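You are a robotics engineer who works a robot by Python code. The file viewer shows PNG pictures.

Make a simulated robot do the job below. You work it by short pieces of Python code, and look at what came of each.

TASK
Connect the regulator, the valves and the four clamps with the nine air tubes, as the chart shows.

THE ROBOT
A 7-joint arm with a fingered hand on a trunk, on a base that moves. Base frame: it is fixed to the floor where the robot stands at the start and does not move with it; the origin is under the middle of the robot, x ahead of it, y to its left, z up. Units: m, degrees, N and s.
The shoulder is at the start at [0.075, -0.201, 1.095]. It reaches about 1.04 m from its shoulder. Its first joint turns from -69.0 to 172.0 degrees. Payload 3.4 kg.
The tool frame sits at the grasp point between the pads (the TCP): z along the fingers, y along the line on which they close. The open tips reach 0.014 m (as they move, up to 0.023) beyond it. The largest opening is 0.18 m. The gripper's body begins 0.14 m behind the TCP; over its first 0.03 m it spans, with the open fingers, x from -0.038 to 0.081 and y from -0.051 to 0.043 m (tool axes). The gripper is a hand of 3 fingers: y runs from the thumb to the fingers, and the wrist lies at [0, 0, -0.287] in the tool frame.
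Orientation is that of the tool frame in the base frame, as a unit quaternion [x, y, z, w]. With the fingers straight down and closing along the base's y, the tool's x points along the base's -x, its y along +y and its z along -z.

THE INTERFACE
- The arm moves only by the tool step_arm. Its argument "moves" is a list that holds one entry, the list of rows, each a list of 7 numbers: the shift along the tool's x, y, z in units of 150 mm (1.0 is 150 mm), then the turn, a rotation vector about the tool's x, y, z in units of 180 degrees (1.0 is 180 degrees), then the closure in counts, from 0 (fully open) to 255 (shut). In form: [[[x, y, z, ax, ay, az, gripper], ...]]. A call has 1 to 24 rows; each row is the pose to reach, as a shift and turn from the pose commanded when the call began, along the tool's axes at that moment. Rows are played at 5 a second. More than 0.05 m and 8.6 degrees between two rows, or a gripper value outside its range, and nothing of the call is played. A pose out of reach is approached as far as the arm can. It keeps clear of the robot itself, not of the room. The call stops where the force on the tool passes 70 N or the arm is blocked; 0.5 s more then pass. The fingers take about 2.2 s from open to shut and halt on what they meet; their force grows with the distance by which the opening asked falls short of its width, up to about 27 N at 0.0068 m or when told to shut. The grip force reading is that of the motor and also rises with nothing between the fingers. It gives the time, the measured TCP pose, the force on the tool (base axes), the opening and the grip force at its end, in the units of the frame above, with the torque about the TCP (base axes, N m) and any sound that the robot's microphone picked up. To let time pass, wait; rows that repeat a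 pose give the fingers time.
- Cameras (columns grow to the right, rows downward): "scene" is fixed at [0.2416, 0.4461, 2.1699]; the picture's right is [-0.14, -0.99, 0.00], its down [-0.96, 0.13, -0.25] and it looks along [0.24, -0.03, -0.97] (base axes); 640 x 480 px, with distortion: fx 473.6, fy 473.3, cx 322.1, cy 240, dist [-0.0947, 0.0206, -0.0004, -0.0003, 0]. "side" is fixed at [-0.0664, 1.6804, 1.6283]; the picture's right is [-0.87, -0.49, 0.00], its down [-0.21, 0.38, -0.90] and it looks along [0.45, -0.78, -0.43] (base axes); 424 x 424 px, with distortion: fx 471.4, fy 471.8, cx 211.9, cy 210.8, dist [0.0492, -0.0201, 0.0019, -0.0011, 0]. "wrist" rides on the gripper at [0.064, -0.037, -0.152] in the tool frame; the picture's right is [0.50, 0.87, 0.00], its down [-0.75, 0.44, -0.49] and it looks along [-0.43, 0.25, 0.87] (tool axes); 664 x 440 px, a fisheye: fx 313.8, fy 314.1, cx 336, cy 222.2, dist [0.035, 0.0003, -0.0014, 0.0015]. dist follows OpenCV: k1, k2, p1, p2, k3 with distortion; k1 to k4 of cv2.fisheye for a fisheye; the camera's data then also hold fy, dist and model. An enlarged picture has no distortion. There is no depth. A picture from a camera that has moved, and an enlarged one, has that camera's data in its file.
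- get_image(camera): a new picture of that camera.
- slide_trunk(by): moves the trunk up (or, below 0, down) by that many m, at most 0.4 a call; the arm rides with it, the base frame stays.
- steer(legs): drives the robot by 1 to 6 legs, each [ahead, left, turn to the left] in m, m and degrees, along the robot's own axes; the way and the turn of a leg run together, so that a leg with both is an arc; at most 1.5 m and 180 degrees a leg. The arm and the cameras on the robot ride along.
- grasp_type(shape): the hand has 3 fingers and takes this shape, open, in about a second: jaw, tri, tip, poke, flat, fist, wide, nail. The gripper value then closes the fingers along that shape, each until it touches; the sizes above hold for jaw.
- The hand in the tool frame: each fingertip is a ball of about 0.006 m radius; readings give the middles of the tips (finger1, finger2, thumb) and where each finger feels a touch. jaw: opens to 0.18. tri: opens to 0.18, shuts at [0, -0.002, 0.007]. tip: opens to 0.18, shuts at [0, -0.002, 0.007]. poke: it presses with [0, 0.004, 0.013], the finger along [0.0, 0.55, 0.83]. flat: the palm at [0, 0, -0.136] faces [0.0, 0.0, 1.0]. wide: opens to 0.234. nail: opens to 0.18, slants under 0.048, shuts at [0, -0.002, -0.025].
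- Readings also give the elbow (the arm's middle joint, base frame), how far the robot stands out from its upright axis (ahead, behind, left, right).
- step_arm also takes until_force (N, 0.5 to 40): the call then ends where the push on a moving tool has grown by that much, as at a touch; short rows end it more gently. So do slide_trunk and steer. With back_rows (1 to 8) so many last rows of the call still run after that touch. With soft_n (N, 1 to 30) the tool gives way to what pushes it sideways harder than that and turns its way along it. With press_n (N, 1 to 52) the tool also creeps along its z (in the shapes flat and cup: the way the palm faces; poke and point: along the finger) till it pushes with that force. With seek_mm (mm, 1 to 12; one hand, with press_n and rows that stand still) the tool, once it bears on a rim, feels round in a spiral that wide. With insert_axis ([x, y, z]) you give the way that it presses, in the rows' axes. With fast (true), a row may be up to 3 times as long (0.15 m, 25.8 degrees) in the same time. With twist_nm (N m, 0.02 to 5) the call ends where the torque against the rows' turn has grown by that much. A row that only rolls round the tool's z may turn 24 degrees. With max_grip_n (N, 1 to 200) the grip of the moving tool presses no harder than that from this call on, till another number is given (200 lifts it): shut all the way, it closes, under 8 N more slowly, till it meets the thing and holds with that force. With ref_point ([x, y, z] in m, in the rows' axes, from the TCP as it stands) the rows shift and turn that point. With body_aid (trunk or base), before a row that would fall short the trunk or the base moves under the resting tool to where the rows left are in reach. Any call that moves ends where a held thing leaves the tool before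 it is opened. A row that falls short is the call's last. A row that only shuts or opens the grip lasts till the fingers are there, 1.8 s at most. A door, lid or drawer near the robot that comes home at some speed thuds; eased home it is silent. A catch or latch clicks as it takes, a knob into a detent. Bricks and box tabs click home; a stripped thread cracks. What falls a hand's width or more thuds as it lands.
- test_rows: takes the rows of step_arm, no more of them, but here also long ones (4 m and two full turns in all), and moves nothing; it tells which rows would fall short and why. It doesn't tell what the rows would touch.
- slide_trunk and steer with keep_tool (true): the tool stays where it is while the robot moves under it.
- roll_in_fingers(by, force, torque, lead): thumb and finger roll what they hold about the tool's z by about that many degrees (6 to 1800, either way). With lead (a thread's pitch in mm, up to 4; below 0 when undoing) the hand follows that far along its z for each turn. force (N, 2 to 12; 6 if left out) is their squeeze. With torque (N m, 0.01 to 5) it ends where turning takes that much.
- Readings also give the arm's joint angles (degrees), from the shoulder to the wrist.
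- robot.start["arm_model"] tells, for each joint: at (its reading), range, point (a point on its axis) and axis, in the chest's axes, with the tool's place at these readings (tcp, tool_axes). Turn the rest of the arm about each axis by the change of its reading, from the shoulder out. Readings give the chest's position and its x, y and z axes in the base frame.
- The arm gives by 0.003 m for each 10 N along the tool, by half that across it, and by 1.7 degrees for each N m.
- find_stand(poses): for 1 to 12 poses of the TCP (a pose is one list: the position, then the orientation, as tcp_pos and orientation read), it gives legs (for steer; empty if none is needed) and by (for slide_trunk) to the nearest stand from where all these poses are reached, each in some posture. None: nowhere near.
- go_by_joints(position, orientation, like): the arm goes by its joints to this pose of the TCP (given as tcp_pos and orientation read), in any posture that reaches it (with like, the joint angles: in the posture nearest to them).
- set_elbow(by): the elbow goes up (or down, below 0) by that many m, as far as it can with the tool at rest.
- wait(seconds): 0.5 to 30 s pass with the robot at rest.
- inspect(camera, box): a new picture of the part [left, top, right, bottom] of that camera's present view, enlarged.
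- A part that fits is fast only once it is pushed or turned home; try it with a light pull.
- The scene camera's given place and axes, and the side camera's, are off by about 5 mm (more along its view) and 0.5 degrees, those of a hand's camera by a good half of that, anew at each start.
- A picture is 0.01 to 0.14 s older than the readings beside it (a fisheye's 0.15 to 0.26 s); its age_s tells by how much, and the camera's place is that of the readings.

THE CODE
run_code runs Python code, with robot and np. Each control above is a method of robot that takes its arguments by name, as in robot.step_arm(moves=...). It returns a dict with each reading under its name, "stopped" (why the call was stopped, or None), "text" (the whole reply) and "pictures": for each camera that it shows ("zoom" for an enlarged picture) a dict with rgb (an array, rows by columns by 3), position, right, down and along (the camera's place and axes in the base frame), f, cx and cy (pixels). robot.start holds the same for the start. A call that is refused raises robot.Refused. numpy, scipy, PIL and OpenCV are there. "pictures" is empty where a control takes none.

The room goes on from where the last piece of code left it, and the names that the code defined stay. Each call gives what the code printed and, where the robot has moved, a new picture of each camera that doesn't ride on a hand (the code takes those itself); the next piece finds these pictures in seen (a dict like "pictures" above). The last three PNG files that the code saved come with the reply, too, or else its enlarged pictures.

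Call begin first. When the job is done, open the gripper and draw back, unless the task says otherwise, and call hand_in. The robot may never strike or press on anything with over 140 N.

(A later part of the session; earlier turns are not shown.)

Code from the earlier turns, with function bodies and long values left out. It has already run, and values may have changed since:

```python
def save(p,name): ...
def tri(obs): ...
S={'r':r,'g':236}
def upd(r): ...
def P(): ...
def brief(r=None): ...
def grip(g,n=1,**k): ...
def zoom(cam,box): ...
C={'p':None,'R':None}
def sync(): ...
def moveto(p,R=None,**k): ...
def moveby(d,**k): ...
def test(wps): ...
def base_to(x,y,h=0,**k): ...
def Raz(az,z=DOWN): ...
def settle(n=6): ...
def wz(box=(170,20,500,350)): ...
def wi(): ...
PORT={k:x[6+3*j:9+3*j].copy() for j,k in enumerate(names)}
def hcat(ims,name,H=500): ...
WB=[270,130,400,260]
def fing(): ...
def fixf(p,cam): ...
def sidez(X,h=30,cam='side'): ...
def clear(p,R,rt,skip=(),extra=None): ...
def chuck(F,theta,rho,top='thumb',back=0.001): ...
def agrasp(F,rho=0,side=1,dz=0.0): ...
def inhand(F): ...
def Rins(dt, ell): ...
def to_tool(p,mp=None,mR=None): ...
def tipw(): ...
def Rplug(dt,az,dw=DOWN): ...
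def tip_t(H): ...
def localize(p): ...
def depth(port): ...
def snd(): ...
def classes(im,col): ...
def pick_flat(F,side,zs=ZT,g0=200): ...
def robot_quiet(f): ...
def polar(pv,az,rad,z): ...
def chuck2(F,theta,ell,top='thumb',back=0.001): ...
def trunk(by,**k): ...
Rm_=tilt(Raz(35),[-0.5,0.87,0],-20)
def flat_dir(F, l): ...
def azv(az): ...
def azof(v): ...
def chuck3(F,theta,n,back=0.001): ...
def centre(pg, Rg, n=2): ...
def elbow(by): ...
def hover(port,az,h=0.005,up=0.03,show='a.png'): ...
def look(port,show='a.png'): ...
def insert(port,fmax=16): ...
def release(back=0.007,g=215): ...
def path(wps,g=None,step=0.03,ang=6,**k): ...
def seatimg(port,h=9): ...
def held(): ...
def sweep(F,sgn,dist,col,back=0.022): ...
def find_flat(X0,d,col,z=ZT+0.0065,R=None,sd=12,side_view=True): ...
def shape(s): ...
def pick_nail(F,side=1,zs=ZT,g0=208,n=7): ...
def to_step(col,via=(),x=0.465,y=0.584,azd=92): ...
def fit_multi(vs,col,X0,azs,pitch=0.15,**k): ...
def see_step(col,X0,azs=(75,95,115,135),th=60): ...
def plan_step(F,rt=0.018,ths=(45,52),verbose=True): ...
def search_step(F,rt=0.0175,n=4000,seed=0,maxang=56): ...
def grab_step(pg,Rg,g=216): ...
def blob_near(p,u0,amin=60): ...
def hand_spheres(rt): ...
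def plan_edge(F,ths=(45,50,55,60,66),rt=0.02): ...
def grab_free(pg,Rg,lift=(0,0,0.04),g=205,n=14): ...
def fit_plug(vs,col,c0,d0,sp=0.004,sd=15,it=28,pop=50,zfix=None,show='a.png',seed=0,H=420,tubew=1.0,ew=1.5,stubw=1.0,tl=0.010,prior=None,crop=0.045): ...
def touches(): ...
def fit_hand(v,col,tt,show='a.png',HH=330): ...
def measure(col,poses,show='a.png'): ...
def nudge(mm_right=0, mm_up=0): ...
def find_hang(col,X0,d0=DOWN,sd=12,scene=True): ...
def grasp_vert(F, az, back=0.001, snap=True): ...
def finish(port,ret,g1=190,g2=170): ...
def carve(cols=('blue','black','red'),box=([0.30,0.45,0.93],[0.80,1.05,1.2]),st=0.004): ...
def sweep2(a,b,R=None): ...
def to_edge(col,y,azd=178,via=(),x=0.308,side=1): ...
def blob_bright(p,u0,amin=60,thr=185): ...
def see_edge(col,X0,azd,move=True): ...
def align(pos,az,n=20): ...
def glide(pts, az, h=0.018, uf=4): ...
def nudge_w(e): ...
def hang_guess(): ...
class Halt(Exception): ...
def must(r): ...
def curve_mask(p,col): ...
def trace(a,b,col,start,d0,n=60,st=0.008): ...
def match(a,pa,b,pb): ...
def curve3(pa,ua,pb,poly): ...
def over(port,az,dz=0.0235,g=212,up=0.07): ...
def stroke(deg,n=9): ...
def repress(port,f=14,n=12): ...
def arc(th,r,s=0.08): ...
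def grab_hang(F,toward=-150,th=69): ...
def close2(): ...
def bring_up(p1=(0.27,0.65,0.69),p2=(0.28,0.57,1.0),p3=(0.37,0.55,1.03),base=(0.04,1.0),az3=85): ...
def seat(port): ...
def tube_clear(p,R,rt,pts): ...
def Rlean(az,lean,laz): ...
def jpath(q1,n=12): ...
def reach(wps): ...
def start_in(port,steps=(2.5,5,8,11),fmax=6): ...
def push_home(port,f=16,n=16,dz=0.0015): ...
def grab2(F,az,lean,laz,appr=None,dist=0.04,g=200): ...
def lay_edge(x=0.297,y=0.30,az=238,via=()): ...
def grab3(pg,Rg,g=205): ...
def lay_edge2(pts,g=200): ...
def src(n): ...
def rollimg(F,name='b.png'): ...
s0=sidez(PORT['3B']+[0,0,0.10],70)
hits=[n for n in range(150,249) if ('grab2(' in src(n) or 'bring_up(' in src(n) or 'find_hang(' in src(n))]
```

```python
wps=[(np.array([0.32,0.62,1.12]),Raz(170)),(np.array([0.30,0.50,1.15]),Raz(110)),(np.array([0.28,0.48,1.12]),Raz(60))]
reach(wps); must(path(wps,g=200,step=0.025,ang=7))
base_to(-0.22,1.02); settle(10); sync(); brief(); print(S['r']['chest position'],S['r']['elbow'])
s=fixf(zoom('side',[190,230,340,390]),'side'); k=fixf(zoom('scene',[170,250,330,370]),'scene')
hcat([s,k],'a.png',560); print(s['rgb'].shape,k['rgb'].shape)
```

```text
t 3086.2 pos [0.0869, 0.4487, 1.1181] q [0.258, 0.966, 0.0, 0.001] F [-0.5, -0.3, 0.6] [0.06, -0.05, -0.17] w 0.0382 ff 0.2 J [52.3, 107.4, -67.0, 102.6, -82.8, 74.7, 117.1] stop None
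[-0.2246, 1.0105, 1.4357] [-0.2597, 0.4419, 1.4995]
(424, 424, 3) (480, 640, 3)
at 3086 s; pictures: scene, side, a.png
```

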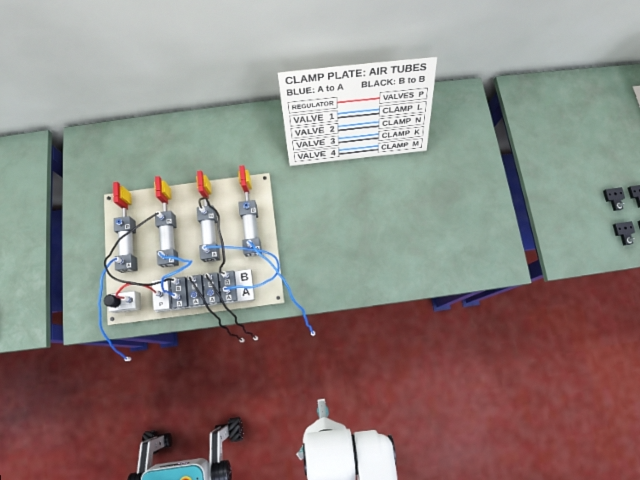

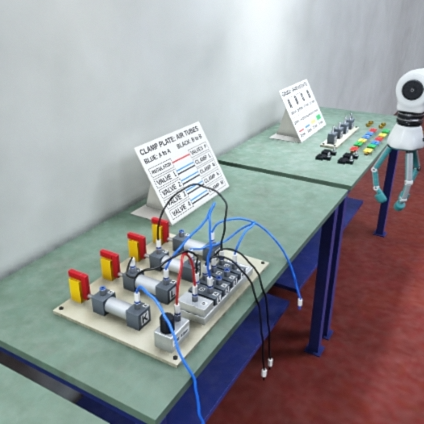

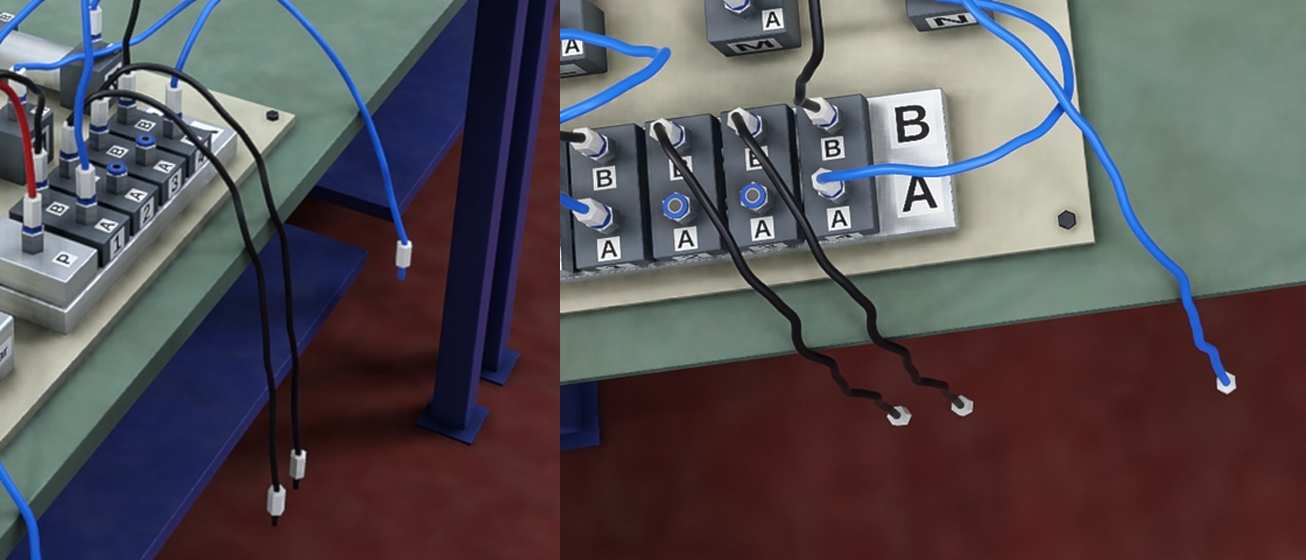

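```python
ks=424/560; kk=480/560
T={}
for n,us,uk in (('2B',(276,500),(898,416)),('3B',(298,465),(961,405)),('NA',(403,255),(1226,383))):
    T[n],e=tri([(s,np.array(us)*ks),(k,(np.array(uk)-[560,0])*kk)]); print(n,T[n],e)
Xh=T['2B']
must(moveto([0.2,0.58,1.1],Raz(50),step=0.025,ang=7)); trunk(-0.2)
Rl=Rlean(30,22,200); wps=[(Xh+[-0.065,-0.02,0.085],Rl)]; reach(wps+[(Xh+[0,0,0.007],Rl)])
must(path(wps,g=170,step=0.018,ang=5)); settle(); brief()
F=find_hang('black',Xh,scene=True); print(azof(F['a'])%60)
save(wi(),'b.png')
```

```text
2B [0.3278 0.6856 0.595 ] [0.00018565858590720508, 0.0001856585859070554]
3B [0.3284 0.6399 0.596 ] [0.0007563079002122623, 0.000756307900212291]
NA [0.3119 0.4496 0.7003] [5.502232769420643e-05, 5.5022327694183335e-05]
t 3095.6 pos [0.265, 0.6646, 0.6788] q [0.49, 0.851, 0.146, 0.122] F [0.6, 0.4, -0.2] [-0.29, -0.24, -0.02] w 0.0593 ff 0.0 J [13.8, 67.6, -36.6, 98.0, -118.3, 49.2, 173.3] stop None
[0.328  0.6854 0.594 ] [0.0005168702796010529, 0.0005168702796009267]
{'c': array([0.3281, 0.685 , 0.5956]), 'd': array([-0.0032, -0.0033, -1.    ]), 'a': array([ 1.    , -0.0027, -0.0032]), 'b': array([-0.0027, -1.    ,  0.0034]), 's': 748}
59.8
at 3096 s; pictures: scene, side, a.png, b.png
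```

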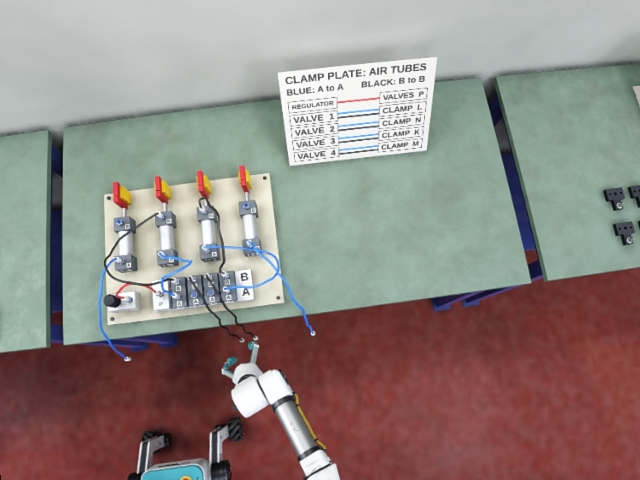

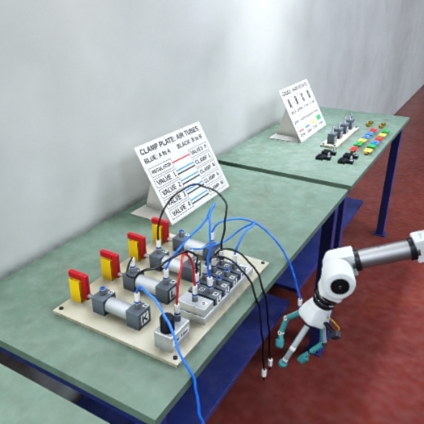

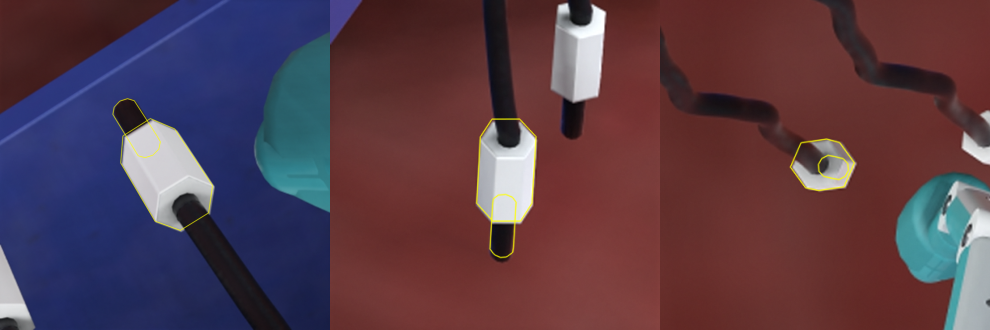

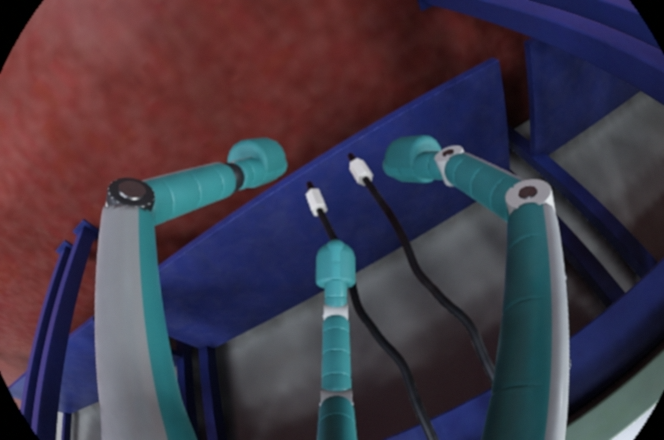

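```python
base_to(-0.22,1.12,keep_tool=True); settle(10); sync(); brief()
Rg=Rlean(31,20,205); pg=F['c']-0.007*Rg[:,2]; print(clear(pg,Rg,0.02),test([(pg+0.04*azv(205),Rg),(pg,Rg)]).split('\n')[0][:150])
```

```text
t 3099.5 pos [0.2646, 0.6642, 0.6783] q [0.49, 0.851, 0.146, 0.122] F [0.4, -0.7, -0.6] [0.19, 0.45, 0.06] w 0.0593 ff 0.1 J [7.5, 74.9, -34.5, 88.2, -99.8, 40.1, 154.0] stop None
(0.0519, 'table', 45) every row is in reach
at 3100 s; pictures: scene, side
```

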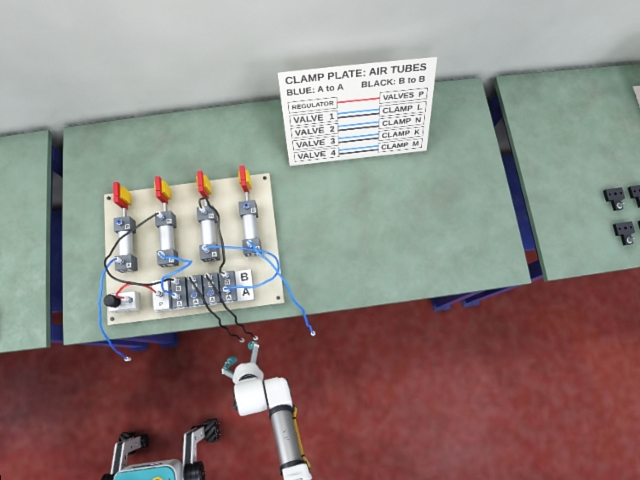

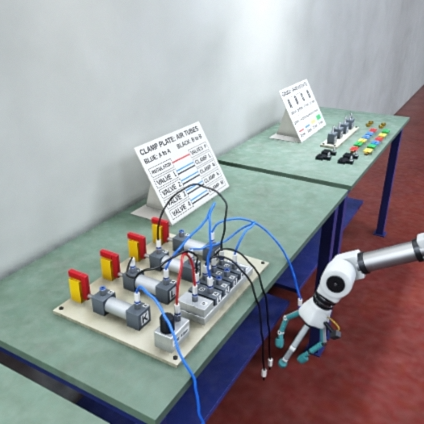

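```python
grab2(F,31,20,205,appr=azv(204)+[0,0,0.3],g=197); fing(); save(wi(),'a.png')
```

```text
off [-0.2189 -0.545   0.2296]
t 3110.6 pos [0.3263, 0.6838, 0.6036] q [0.485, 0.857, 0.143, 0.101] F [-0.2, 0.5, 0.1]  w 0.0306 ff 0.1 J [20.0, 57.4, -37.9, 68.5, -104.4, 46.8, 143.4] stop None
w 0.0306 ff 0.1 F [-0.2, 0.5, 0.1] tips [[19.5, 11.2, 6.9], [-17.8, 9.9, 7.4], [0.2, -21.0, 6.9]] []
at 3111 s; pictures: scene, side, b.png, a.png
```

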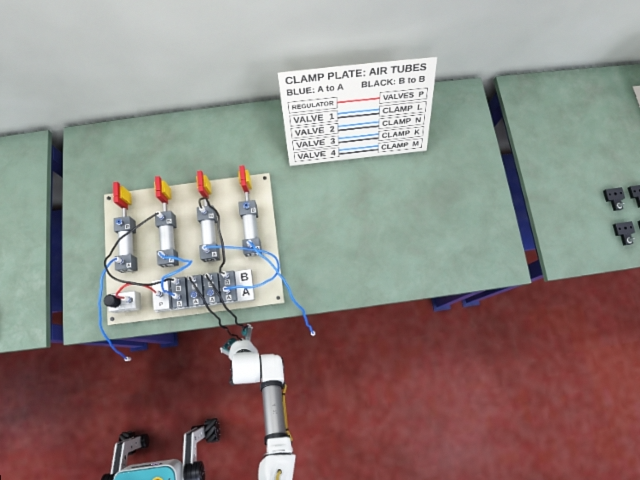

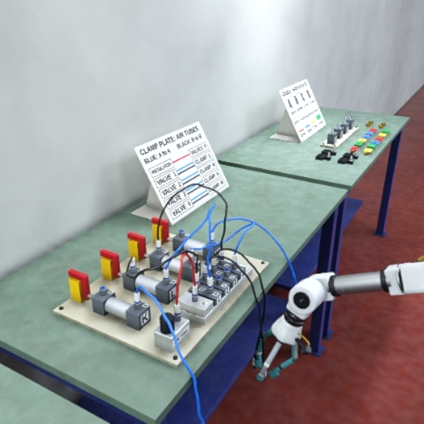

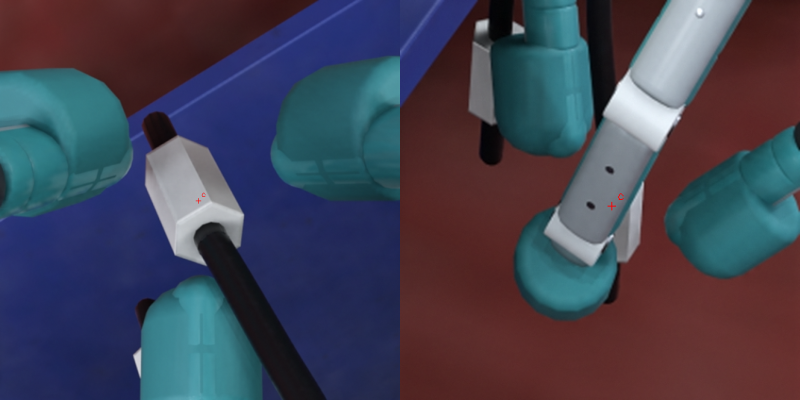

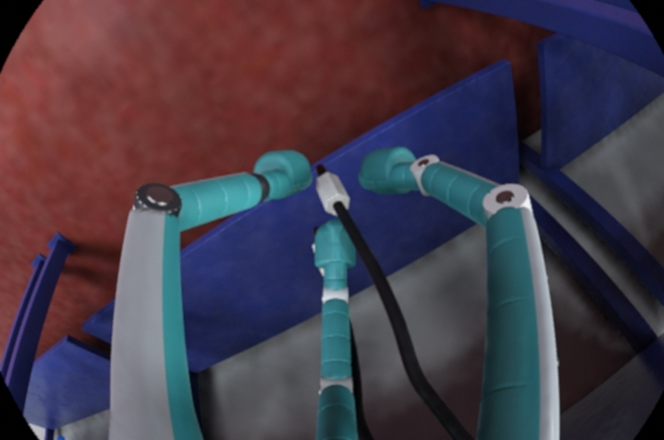

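```python
ok=close2(); print(ok)
if ok:
    must(moveby([-0.04,0.005,0.025],step=0.008,until_force=4)); settle(); fing()
    hcat([wi(),sidez([0.33,0.67,0.72],80)],'b.png',480)
```

```text
w 0.005 ff 6.3 F [-0.16, -0.11, -0.16] tips [[8.5, 7.0, 8.2], [-9.6, 6.5, 7.5], [0.3, -9.3, 7.0]] ['touch: [[0.0059, 0.0035, 0.0084], [-0.0052, 0.0044, 0.0067], [0.0003, -0.0047, 0.0079]]']
w 0.0058 ff 13.4 F [-0.02, -0.21, -0.19] tips [[8.5, 7.0, 8.2], [-7.4, 5.1, 8.0], [-0.1, -8.3, 6.5]] ['touch: [[0.0056, 0.0039, 0.007], [-0.0053, 0.0036, 0.0076], [0.0001, -0.0058, 0.0076]]']
False
at 3113 s; pictures: scene, side, a.png
```

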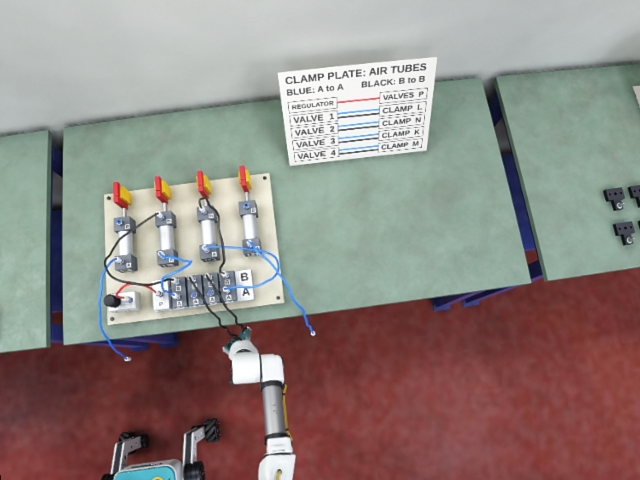

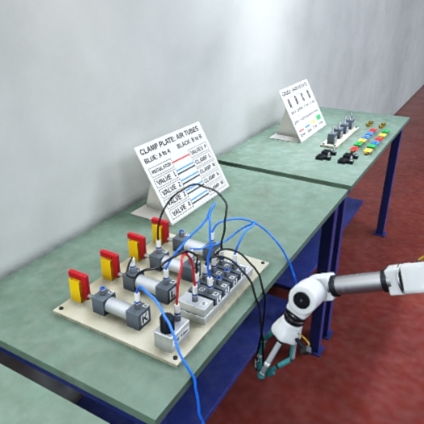

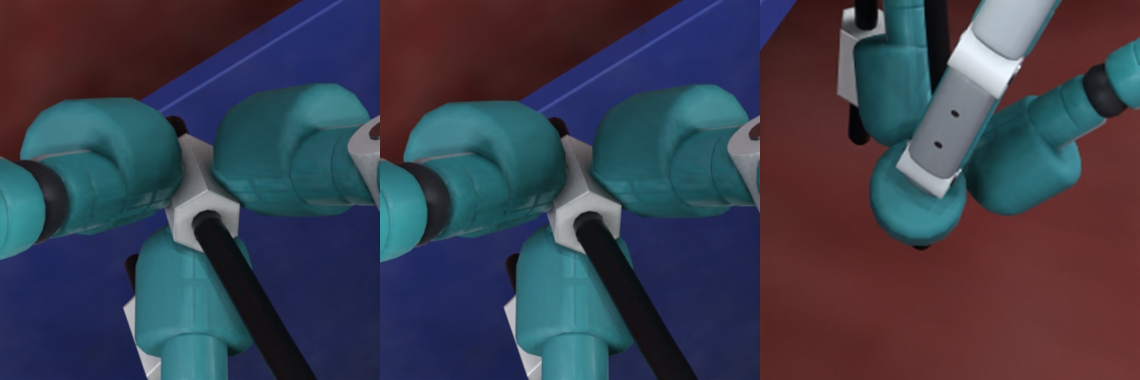

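```python
must(moveby([-0.04,0.005,0.025],step=0.008,until_force=4)); settle(); fing()
R1=Rlean(35,20,210)
wps=[(np.array([0.265,0.68,0.70]),R1)]; reach(wps); must(path(wps,step=0.012,ang=4)); settle(); fing(); brief()
hcat([wi(),wz(WB),sidez([0.33,0.67,0.78],80)],'b.png',420)
```

```text
w 0.0058 ff 13.1 F [-0.2, -0.05, -0.24] tips [[8.5, 7.0, 8.2], [-7.4, 5.1, 8.0], [-0.1, -8.3, 6.5]] ['touch: [[0.0065, 0.0039, 0.0069], [-0.0046, 0.0041, 0.0065], [0.0, -0.0048, 0.0066]]']
w 0.0058 ff 13.0 F [0.0, 0.34, -0.08] tips [[8.5, 7.0, 8.2], [-7.4, 5.1, 8.0], [-0.1, -8.3, 6.5]] ['touch: [[0.0061, 0.0035, 0.0068], [-0.0052, 0.0039, 0.0068], [-0.0006, -0.0048, 0.0068]]']
t 3118.6 pos [0.2649, 0.6787, 0.7016] q [0.456, 0.873, 0.144, 0.096] F [0.0, 0.4, -0.6] [0.0, 0.34, -0.08] w 0.0058 ff 13.0 J [10.5, 75.3, -34.4, 89.3, -96.9, 46.3, 149.0] stop None
    ['touch: [[0.0061, 0.0035, 0.0068], [-0.0052, 0.0039, 0.0068], [-0.0006, -0.0048, 0.0068]]']
at 3119 s; pictures: scene, side, b.png
```

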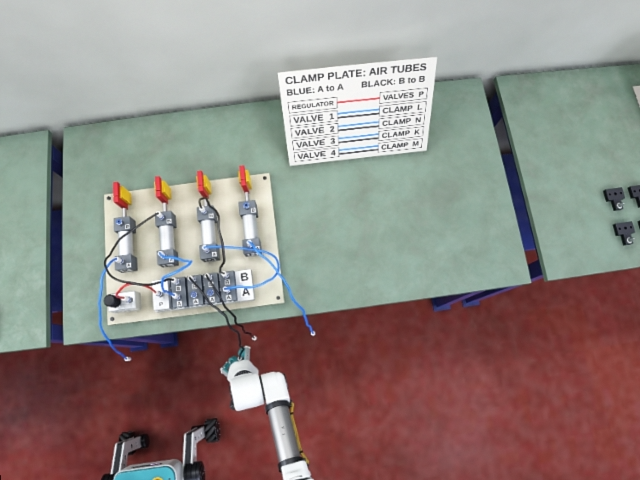

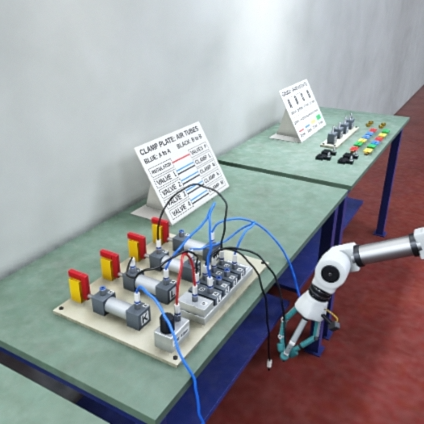

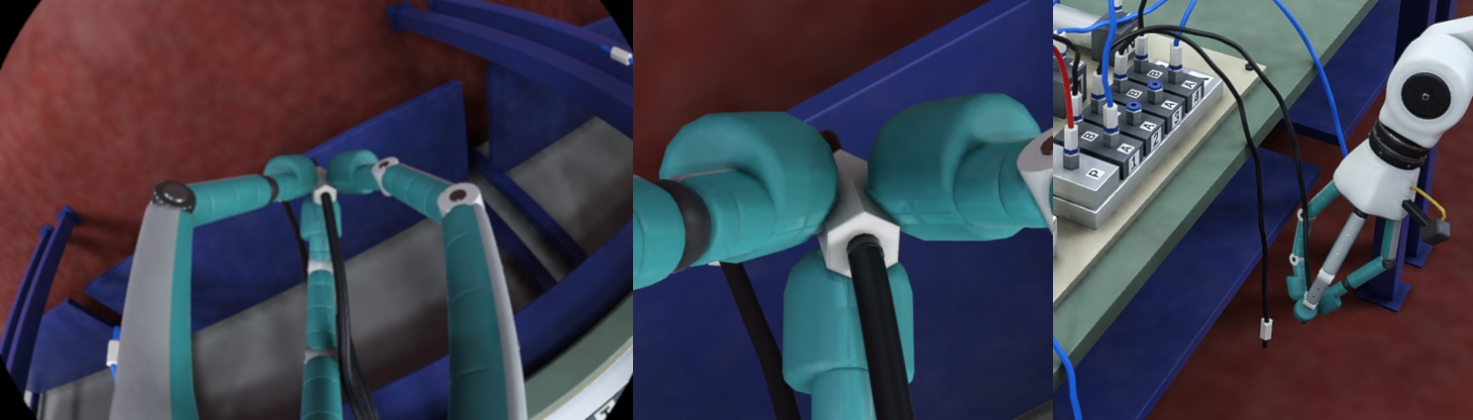

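```python
must(moveto([0.255,0.68,0.72],Rlean(25,20,205),step=0.012,ang=4))
trunk(0.2); fing(); i0=wi(); s0=sidez([0.36,0.67,0.95],80)
wps=[(np.array([0.25,0.68,1.04]),Raz(25))]; reach(wps); must(path(wps,step=0.014,ang=4)); settle(); fing(); brief()
hcat([i0,s0],'a.png',440); hcat([wi(),sidez([0.38,0.67,1.02],80)],'b.png',440)
```

```text
w 0.0058 ff 13.5 F [0.6, -0.4, 0.7] tips [[8.5, 7.0, 8.2], [-7.4, 5.1, 8.0], [-0.1, -8.3, 6.5]] ['touch: [[0.0057, 0.0039, 0.0065], [-0.0063, 0.0036, 0.0077], [0.0003, -0.0055, 0.007]]']
w 0.0059 ff 13.0 F [-0.36, -0.23, -0.1] tips [[8.5, 7.0, 8.2], [-9.3, 6.0, 8.4], [-0.1, -8.3, 6.5]] ['touch: [[0.0068, 0.0041, 0.0066], [-0.006, 0.004, 0.0072], [0.0004, -0.0042, 0.0067]]']
t 3125.4 pos [0.2488, 0.6793, 1.0395] q [0.537, 0.843, -0.001, -0.001] F [0.2, -0.4, 0.0] [-0.36, -0.23, -0.1] w 0.0059 ff 13.0 J [32.7, 70.3, -33.3, 93.3, -106.7, 92.0, 169.5] stop None
    ['touch: [[0.0068, 0.0041, 0.0066], [-0.006, 0.004, 0.0072], [0.0004, -0.0042, 0.0067]]']
at 3125 s; pictures: scene, side, a.png, b.png
```

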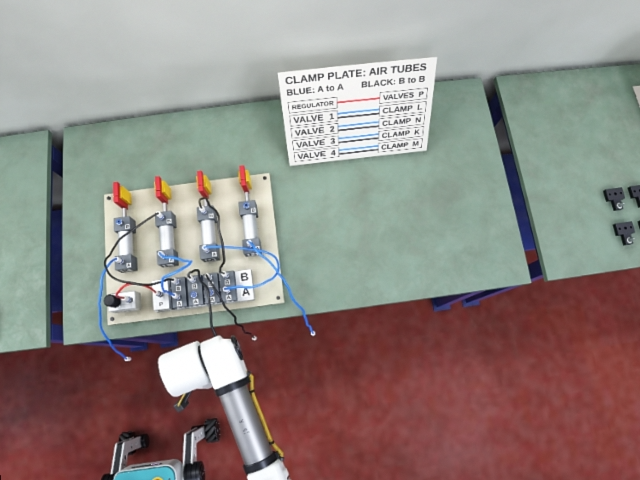

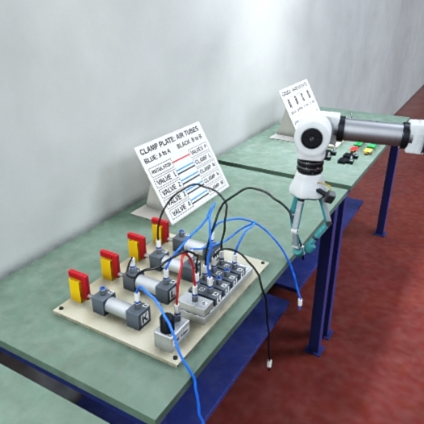

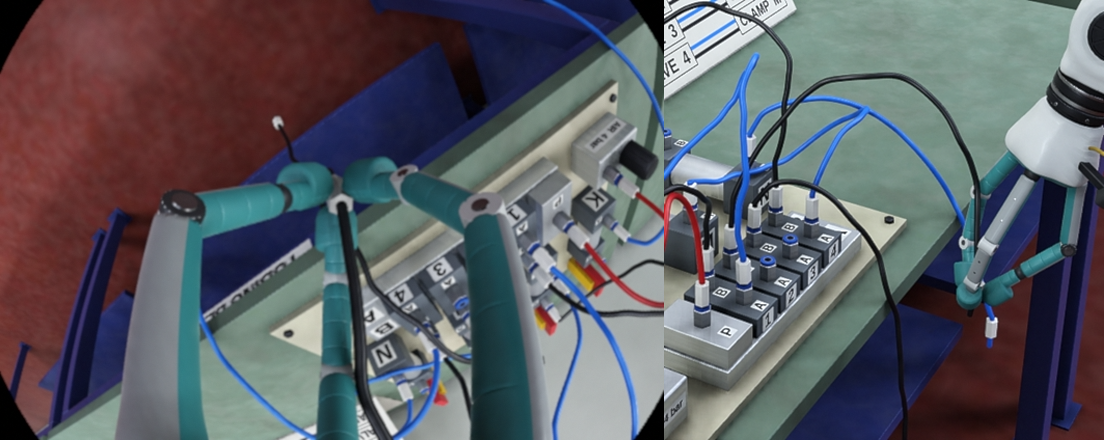

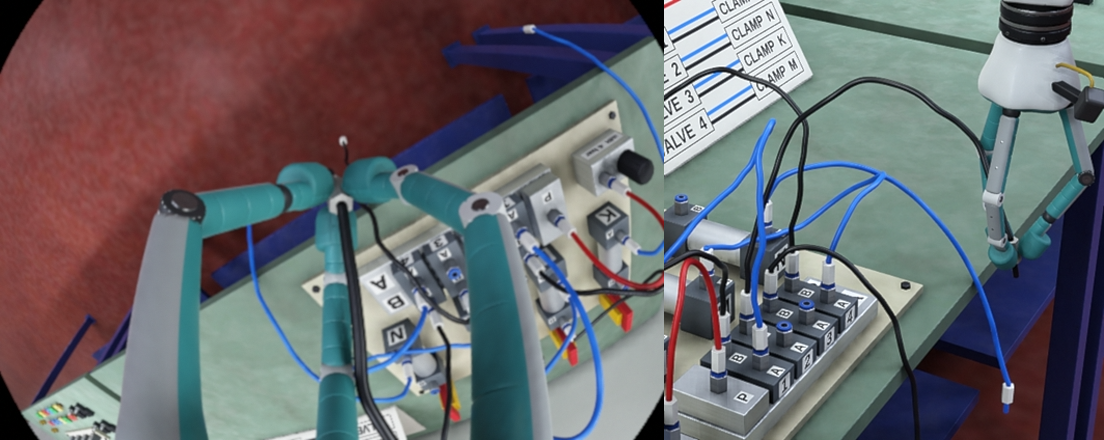

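```python
wps=[(np.array([0.30,0.64,1.16]),Raz(35)),(np.array([0.40,0.60,1.22]),Raz(55))]; reach(wps); must(path(wps,step=0.014,ang=4,until_force=3)); settle(); fing(); brief()
base_to(0.03,0.98,keep_tool=True); settle(10); sync(); brief(); print(S['r']['chest position'],S['r']['elbow'])
hcat([wi(),sidez([0.48,0.67,1.08],75)],'b.png',520)
```

```text
w 0.0059 ff 12.6 F [0.22, 0.22, -0.23] tips [[8.5, 7.0, 8.2], [-9.3, 6.0, 8.4], [-0.1, -8.3, 5.4]] ['touch: [[0.0055, 0.0045, 0.0063], [-0.0058, 0.0043, 0.0077], [0.0001, -0.0046, 0.0069]]']
t 3136.9 pos [0.3998, 0.5998, 1.2205] q [0.303, 0.953, 0.002, 0.001] F [0.0, -0.2, 1.0] [0.22, 0.22, -0.23] w 0.0059 ff 12.6 J [77.4, 53.8, -46.0, 51.9, -118.3, 110.3, 115.7] stop None
    ['touch: [[0.0055, 0.0045, 0.0063], [-0.0058, 0.0043, 0.0077], [0.0001, -0.0046, 0.0069]]']
t 3143.7 pos [0.3981, 0.5968, 1.2204] q [0.304, 0.953, 0.002, 0.001] F [0.5, 0.1, 0.0] [0.24, 0.14, -0.2] w 0.0059 ff 12.5 J [52.9, 83.4, -37.8, 115.7, -87.3, 105.3, 156.6] stop None
    ['touch: [[0.0055, 0.0044, 0.0073], [-0.0063, 0.0041, 0.007], [-0.0001, -0.004, 0.007]]']
[0.0306, 0.9701, 1.4343] [0.1178, 0.3979, 1.4177]
at 3144 s; pictures: scene, side, b.png
```

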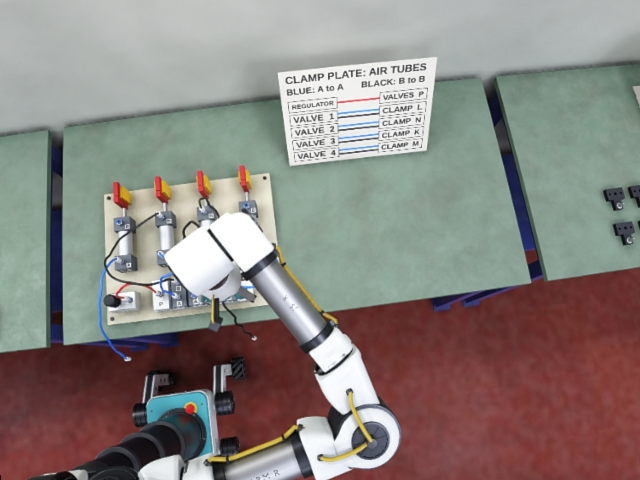

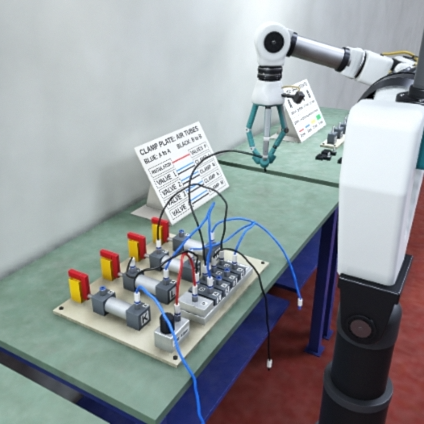

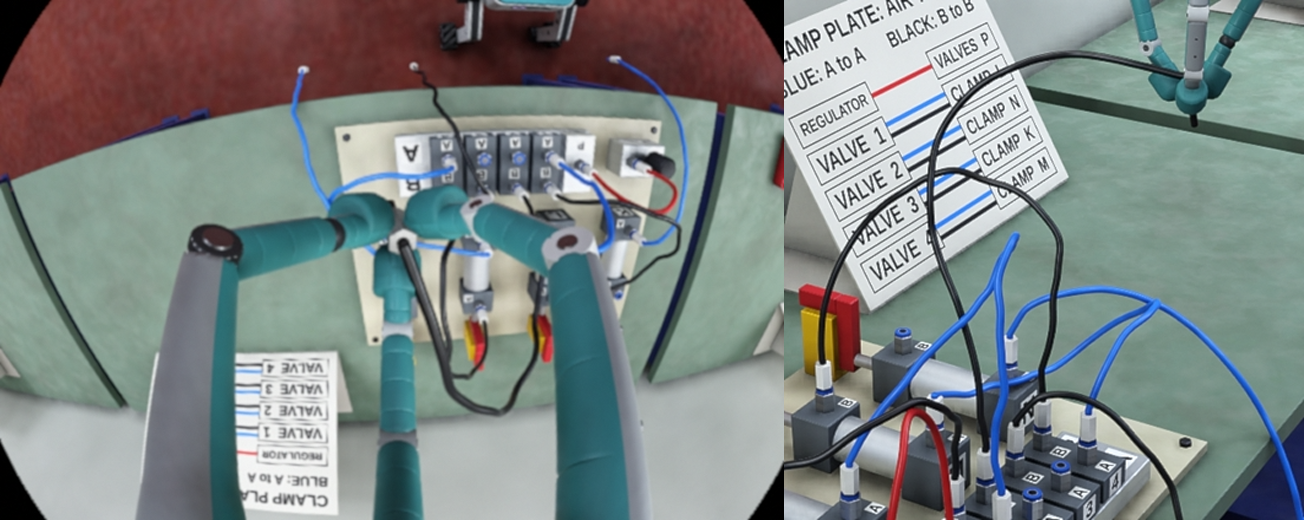

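```python
wps=[(np.array([0.50,0.57,1.22]),Raz(75)),(np.array([0.60,0.56,1.19]),Raz(100)),(np.array([0.655,0.56,1.10]),Raz(118))]; reach(wps+[(np.array([0.675,0.583,0.94]),Raz(120))])
must(path(wps,step=0.012,ang=4,until_force=3)); settle(); fing(); brief()
hcat([wi(),sidez([0.57,0.65,1.05],70)],'b.png',520)
```

```text
w 0.006 ff 12.9 F [0.15, -0.03, -0.45] tips [[8.5, 7.0, 8.2], [-9.3, 6.0, 8.4], [-0.1, -8.3, 5.4]] ['touch: [[0.0056, 0.004, 0.0062], [-0.0057, 0.0036, 0.0075], [-0.0004, -0.0036, 0.0063]]']
t 3158.0 pos [0.6554, 0.5618, 1.1001] q [-0.241, 0.971, -0.001, -0.001] F [0.8, -0.2, -0.1] [0.15, -0.03, -0.45] w 0.006 ff 12.9 J [68.5, 51.0, -55.9, 61.7, -110.4, 98.1, 67.8] stop None
    ['touch: [[0.0056, 0.004, 0.0062], [-0.0057, 0.0036, 0.0075], [-0.0004, -0.0036, 0.0063]]']
at 3158 s; pictures: scene, side, b.png
```

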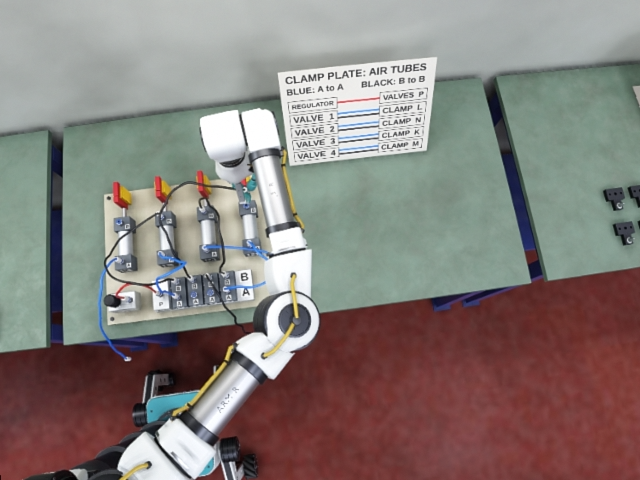

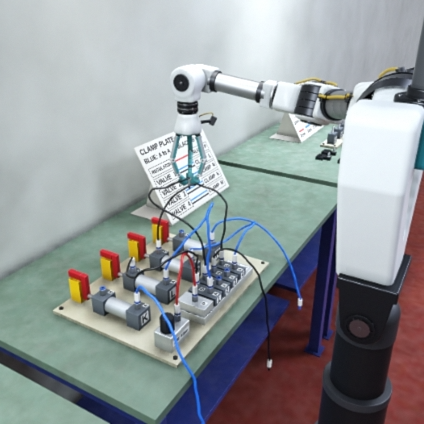

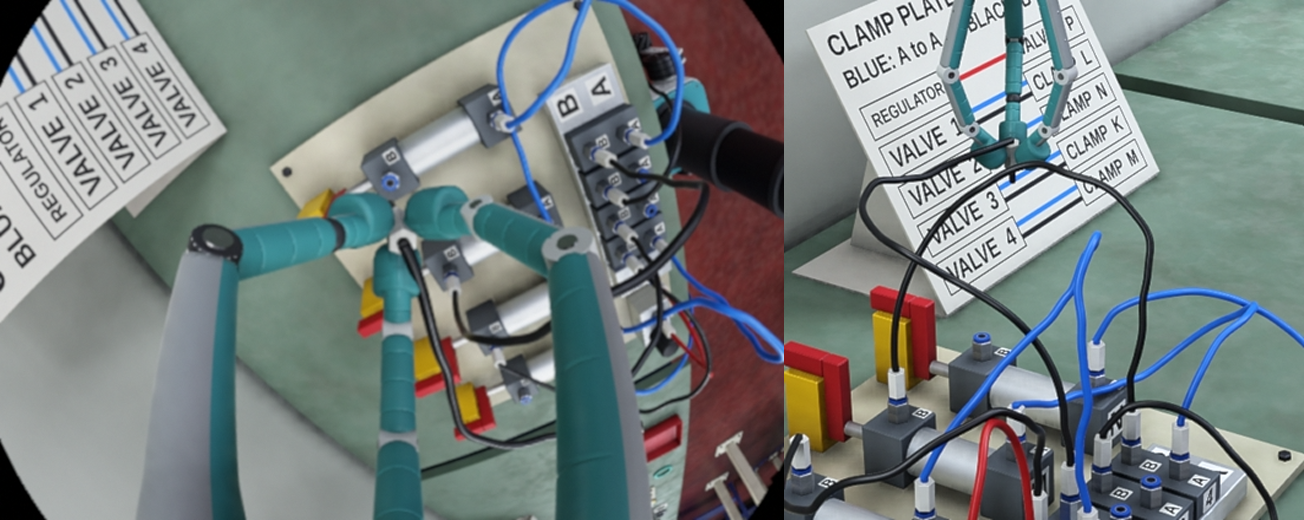

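```python
H=measure('black',[(np.array([0.67,0.56,1.06]),130),(np.array([0.67,0.56,1.06]),95)])
for az in (90,100,110,120):
    Ri=Rplug(H['d'],az); print(az,clear(PORT['NB']-[0,0,0.016]-Ri@tip_t(H),Ri,0.019,skip=('fNB',)))
hcat([wi(),sidez([0.57,0.65,1.05],70)],'b.png',520)
```

```text
c [-0.1439  1.6332  9.9739] d [-0.0133 -0.2092  0.9778] tilt 12 tip [-0.503  -4.0142 36.3742] contacts [-0.0167  1.4167  6.7   ]
w 0.006 ff 13.4 F [0.33, 0.0, -0.17] tips [[8.5, 7.0, 8.2], [-9.3, 6.0, 8.4], [-0.1, -8.3, 5.4]] ['touch: [[0.006, 0.0041, 0.0066], [-0.0058, 0.0044, 0.0068], [-0.0006, -0.0044, 0.0063]]']
90 (0.0105, 'Nr', 16)
100 (0.012, 'Nr', 17)
110 (0.0142, 'Nr', 17)
120 (0.0177, 'Nr', 16)
at 3162 s; pictures: scene, side, a.png, b.png
```

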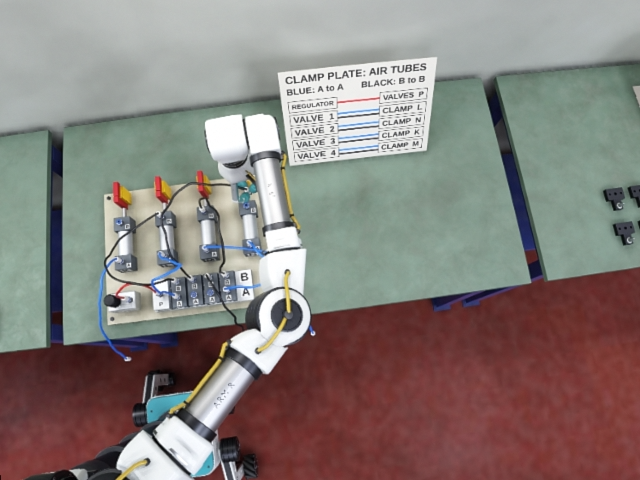

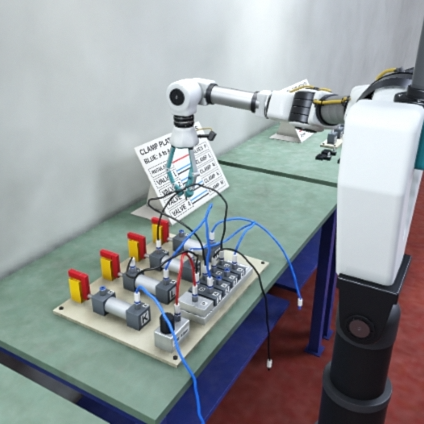

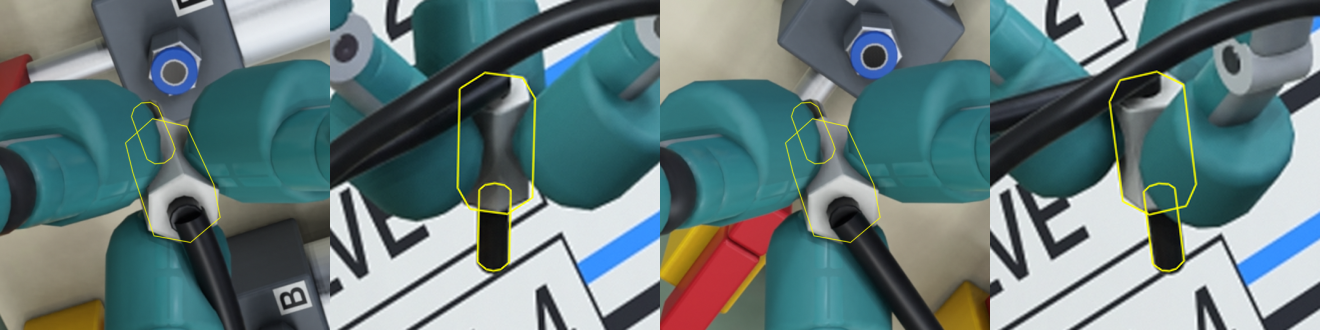

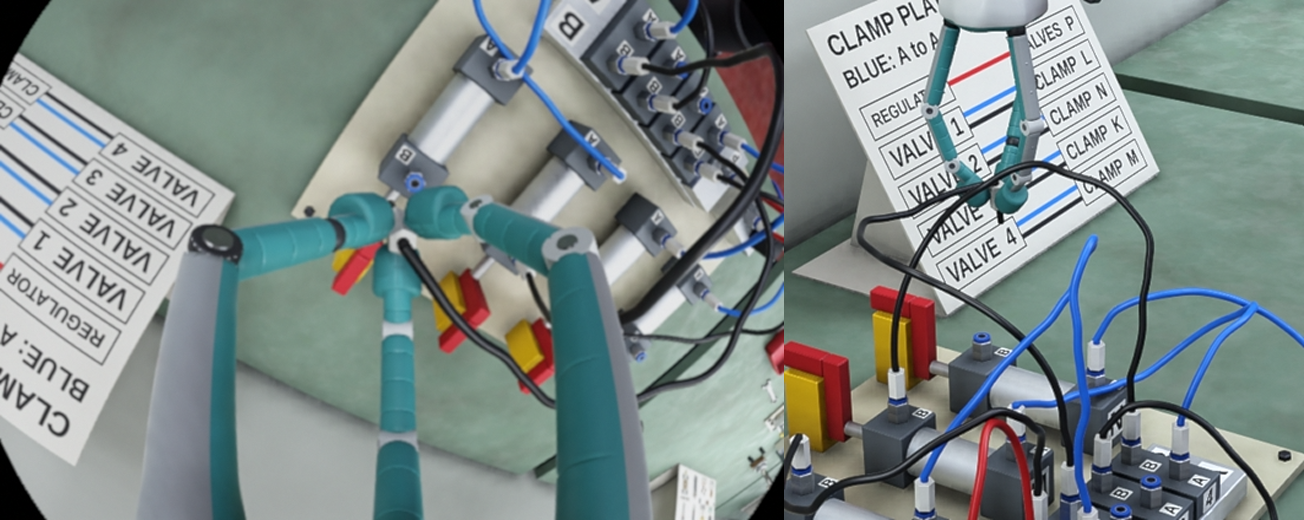

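```python
def lost():
    t=np.array(S['r']['fingertips']); return np.linalg.norm(t[:,:2],axis=1).mean()<0.0072 or S['r']['finger_force']<3
def held(): return not lost()
def insert(port,fmax=16):
    zt=(C['p']+C['R']@tip_t(H))[2]-PORT[port][2]; z0=C['p'][2]-zt; xy=C['p'][:2].copy(); log=[]
    def go(dmm,st=0.001):
        r=moveto([*xy,z0-dmm/1000],step=st); s=snd(); r=grip(255,3); f=r['mean force']
        log.append((dmm,round(float(depth(port)),1),np.round(f,1).tolist(),r['gripper_width']))
        if s+snd(): print(s+snd())
        return f,r
    ok=False
    for dmm in (2.5,5):
        f,r=go(dmm)
        if f[2]>(3.2 if dmm<3 else 6): print('RIM?',log); moveto([*xy,z0+0.004],step=0.002); return False
    for dmm in (10,15,19,21,22.5,24,25.5,27,28.5):
        f,r=go(dmm)
        if lost(): print('GRIP LOST'); break
        if f[2]>fmax: ok=True; break
    for l in log: print(l)
    return ok
print(lost())
must(glide([[0.673,0.575,0.99],[*PORT['NB'][:2],0.946]],105,uf=3)); settle(); fing()
a,b=hover('NB',105,up=0); print((P()-C['p'])*1000)
hcat([wi(),sidez([0.60,0.65,1.02],70)],'b.png',520)
```

```text
False
w 0.006 ff 12.8 F [0.12, -0.36, -0.23] tips [[8.5, 7.0, 8.2], [-9.3, 6.0, 8.4], [-0.1, -8.3, 5.4]] ['touch: [[0.0053, 0.0044, 0.0068], [-0.0062, 0.0038, 0.0073], [-0.0001, -0.0036, 0.007]]']
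clear (0.0145, 'Nr', 17)
seen 0 offset [-1.0671  0.845   1.1054] [-1.0671  0.845   1.1054]
w 0.006 ff 12.8 F [-0.23, -0.17, -0.1] tips [[8.5, 7.0, 8.2], [-9.3, 6.0, 8.4], [-0.1, -8.3, 5.4]] ['touch: [[0.0059, 0.0042, 0.0071], [-0.0065, 0.0038, 0.0073], [0.0, -0.0039, 0.0068]]']
[ 0.4329  0.645  -0.3946]
at 3170 s; pictures: scene, side, a.png, b.png
```

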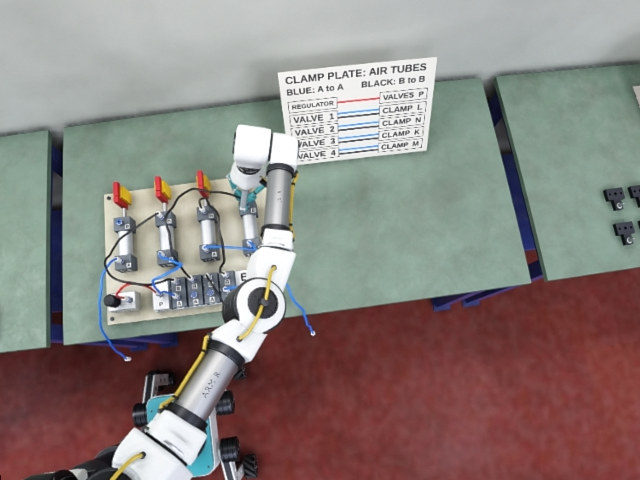

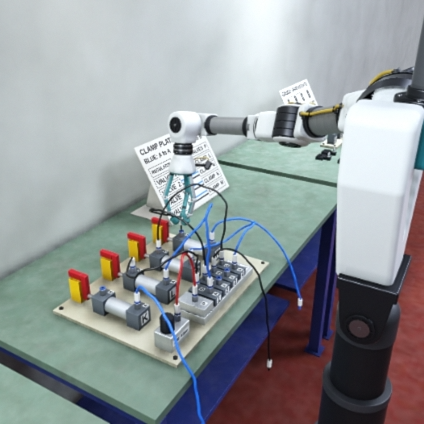

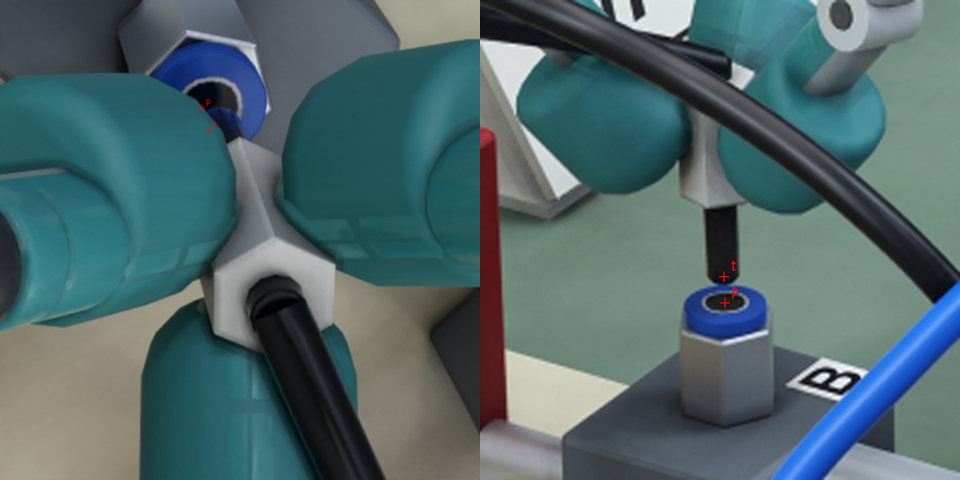

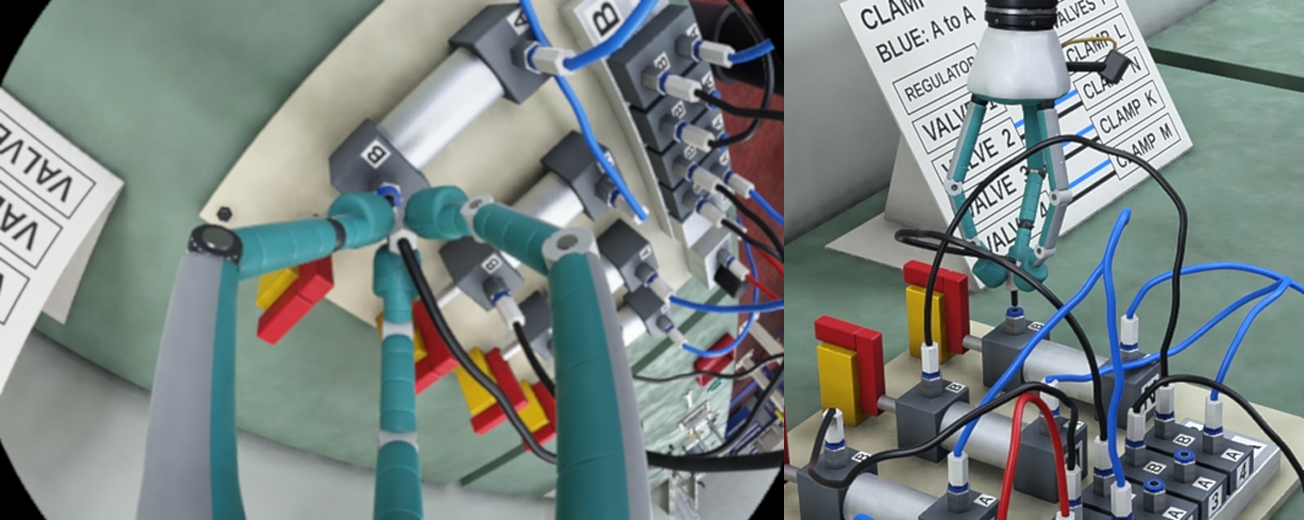

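```python
print(seat('NB'))
```

```text
(2.5, 1.9, [-0.4, -0.2, 0.7], 0.006)
(5, 4.5, [0.4, -0.5, 2.7], 0.0062)
(10, 6.6, [-0.2, 0.2, 4.5], 0.0063)
(15, 9.8, [-1.2, 0.0, 9.1], 0.0064)
(19, 15.1, [-1.7, -0.6, 8.1], 0.0064)
(21, 16.2, [-1.7, -1.1, 10.0], 0.0064)
(22.5, 16.6, [-1.9, -2.1, 13.0], 0.0061)
(24, 16.6, [-1.4, -1.2, 14.6], 0.0056)
(25.5, 15.8, [-2.1, -1.4, 16.3], 0.0056)
released at [-1.47, 0.07, 6.75]
w 0.027 ff 0.0 F [-0.29, -0.17, 0.39] tips [[16.9, 10.3, 6.4], [-16.7, 10.0, 7.6], [-0.7, -19.4, 7.3]] []
True
at 3192 s; pictures: scene, side, a.png
```

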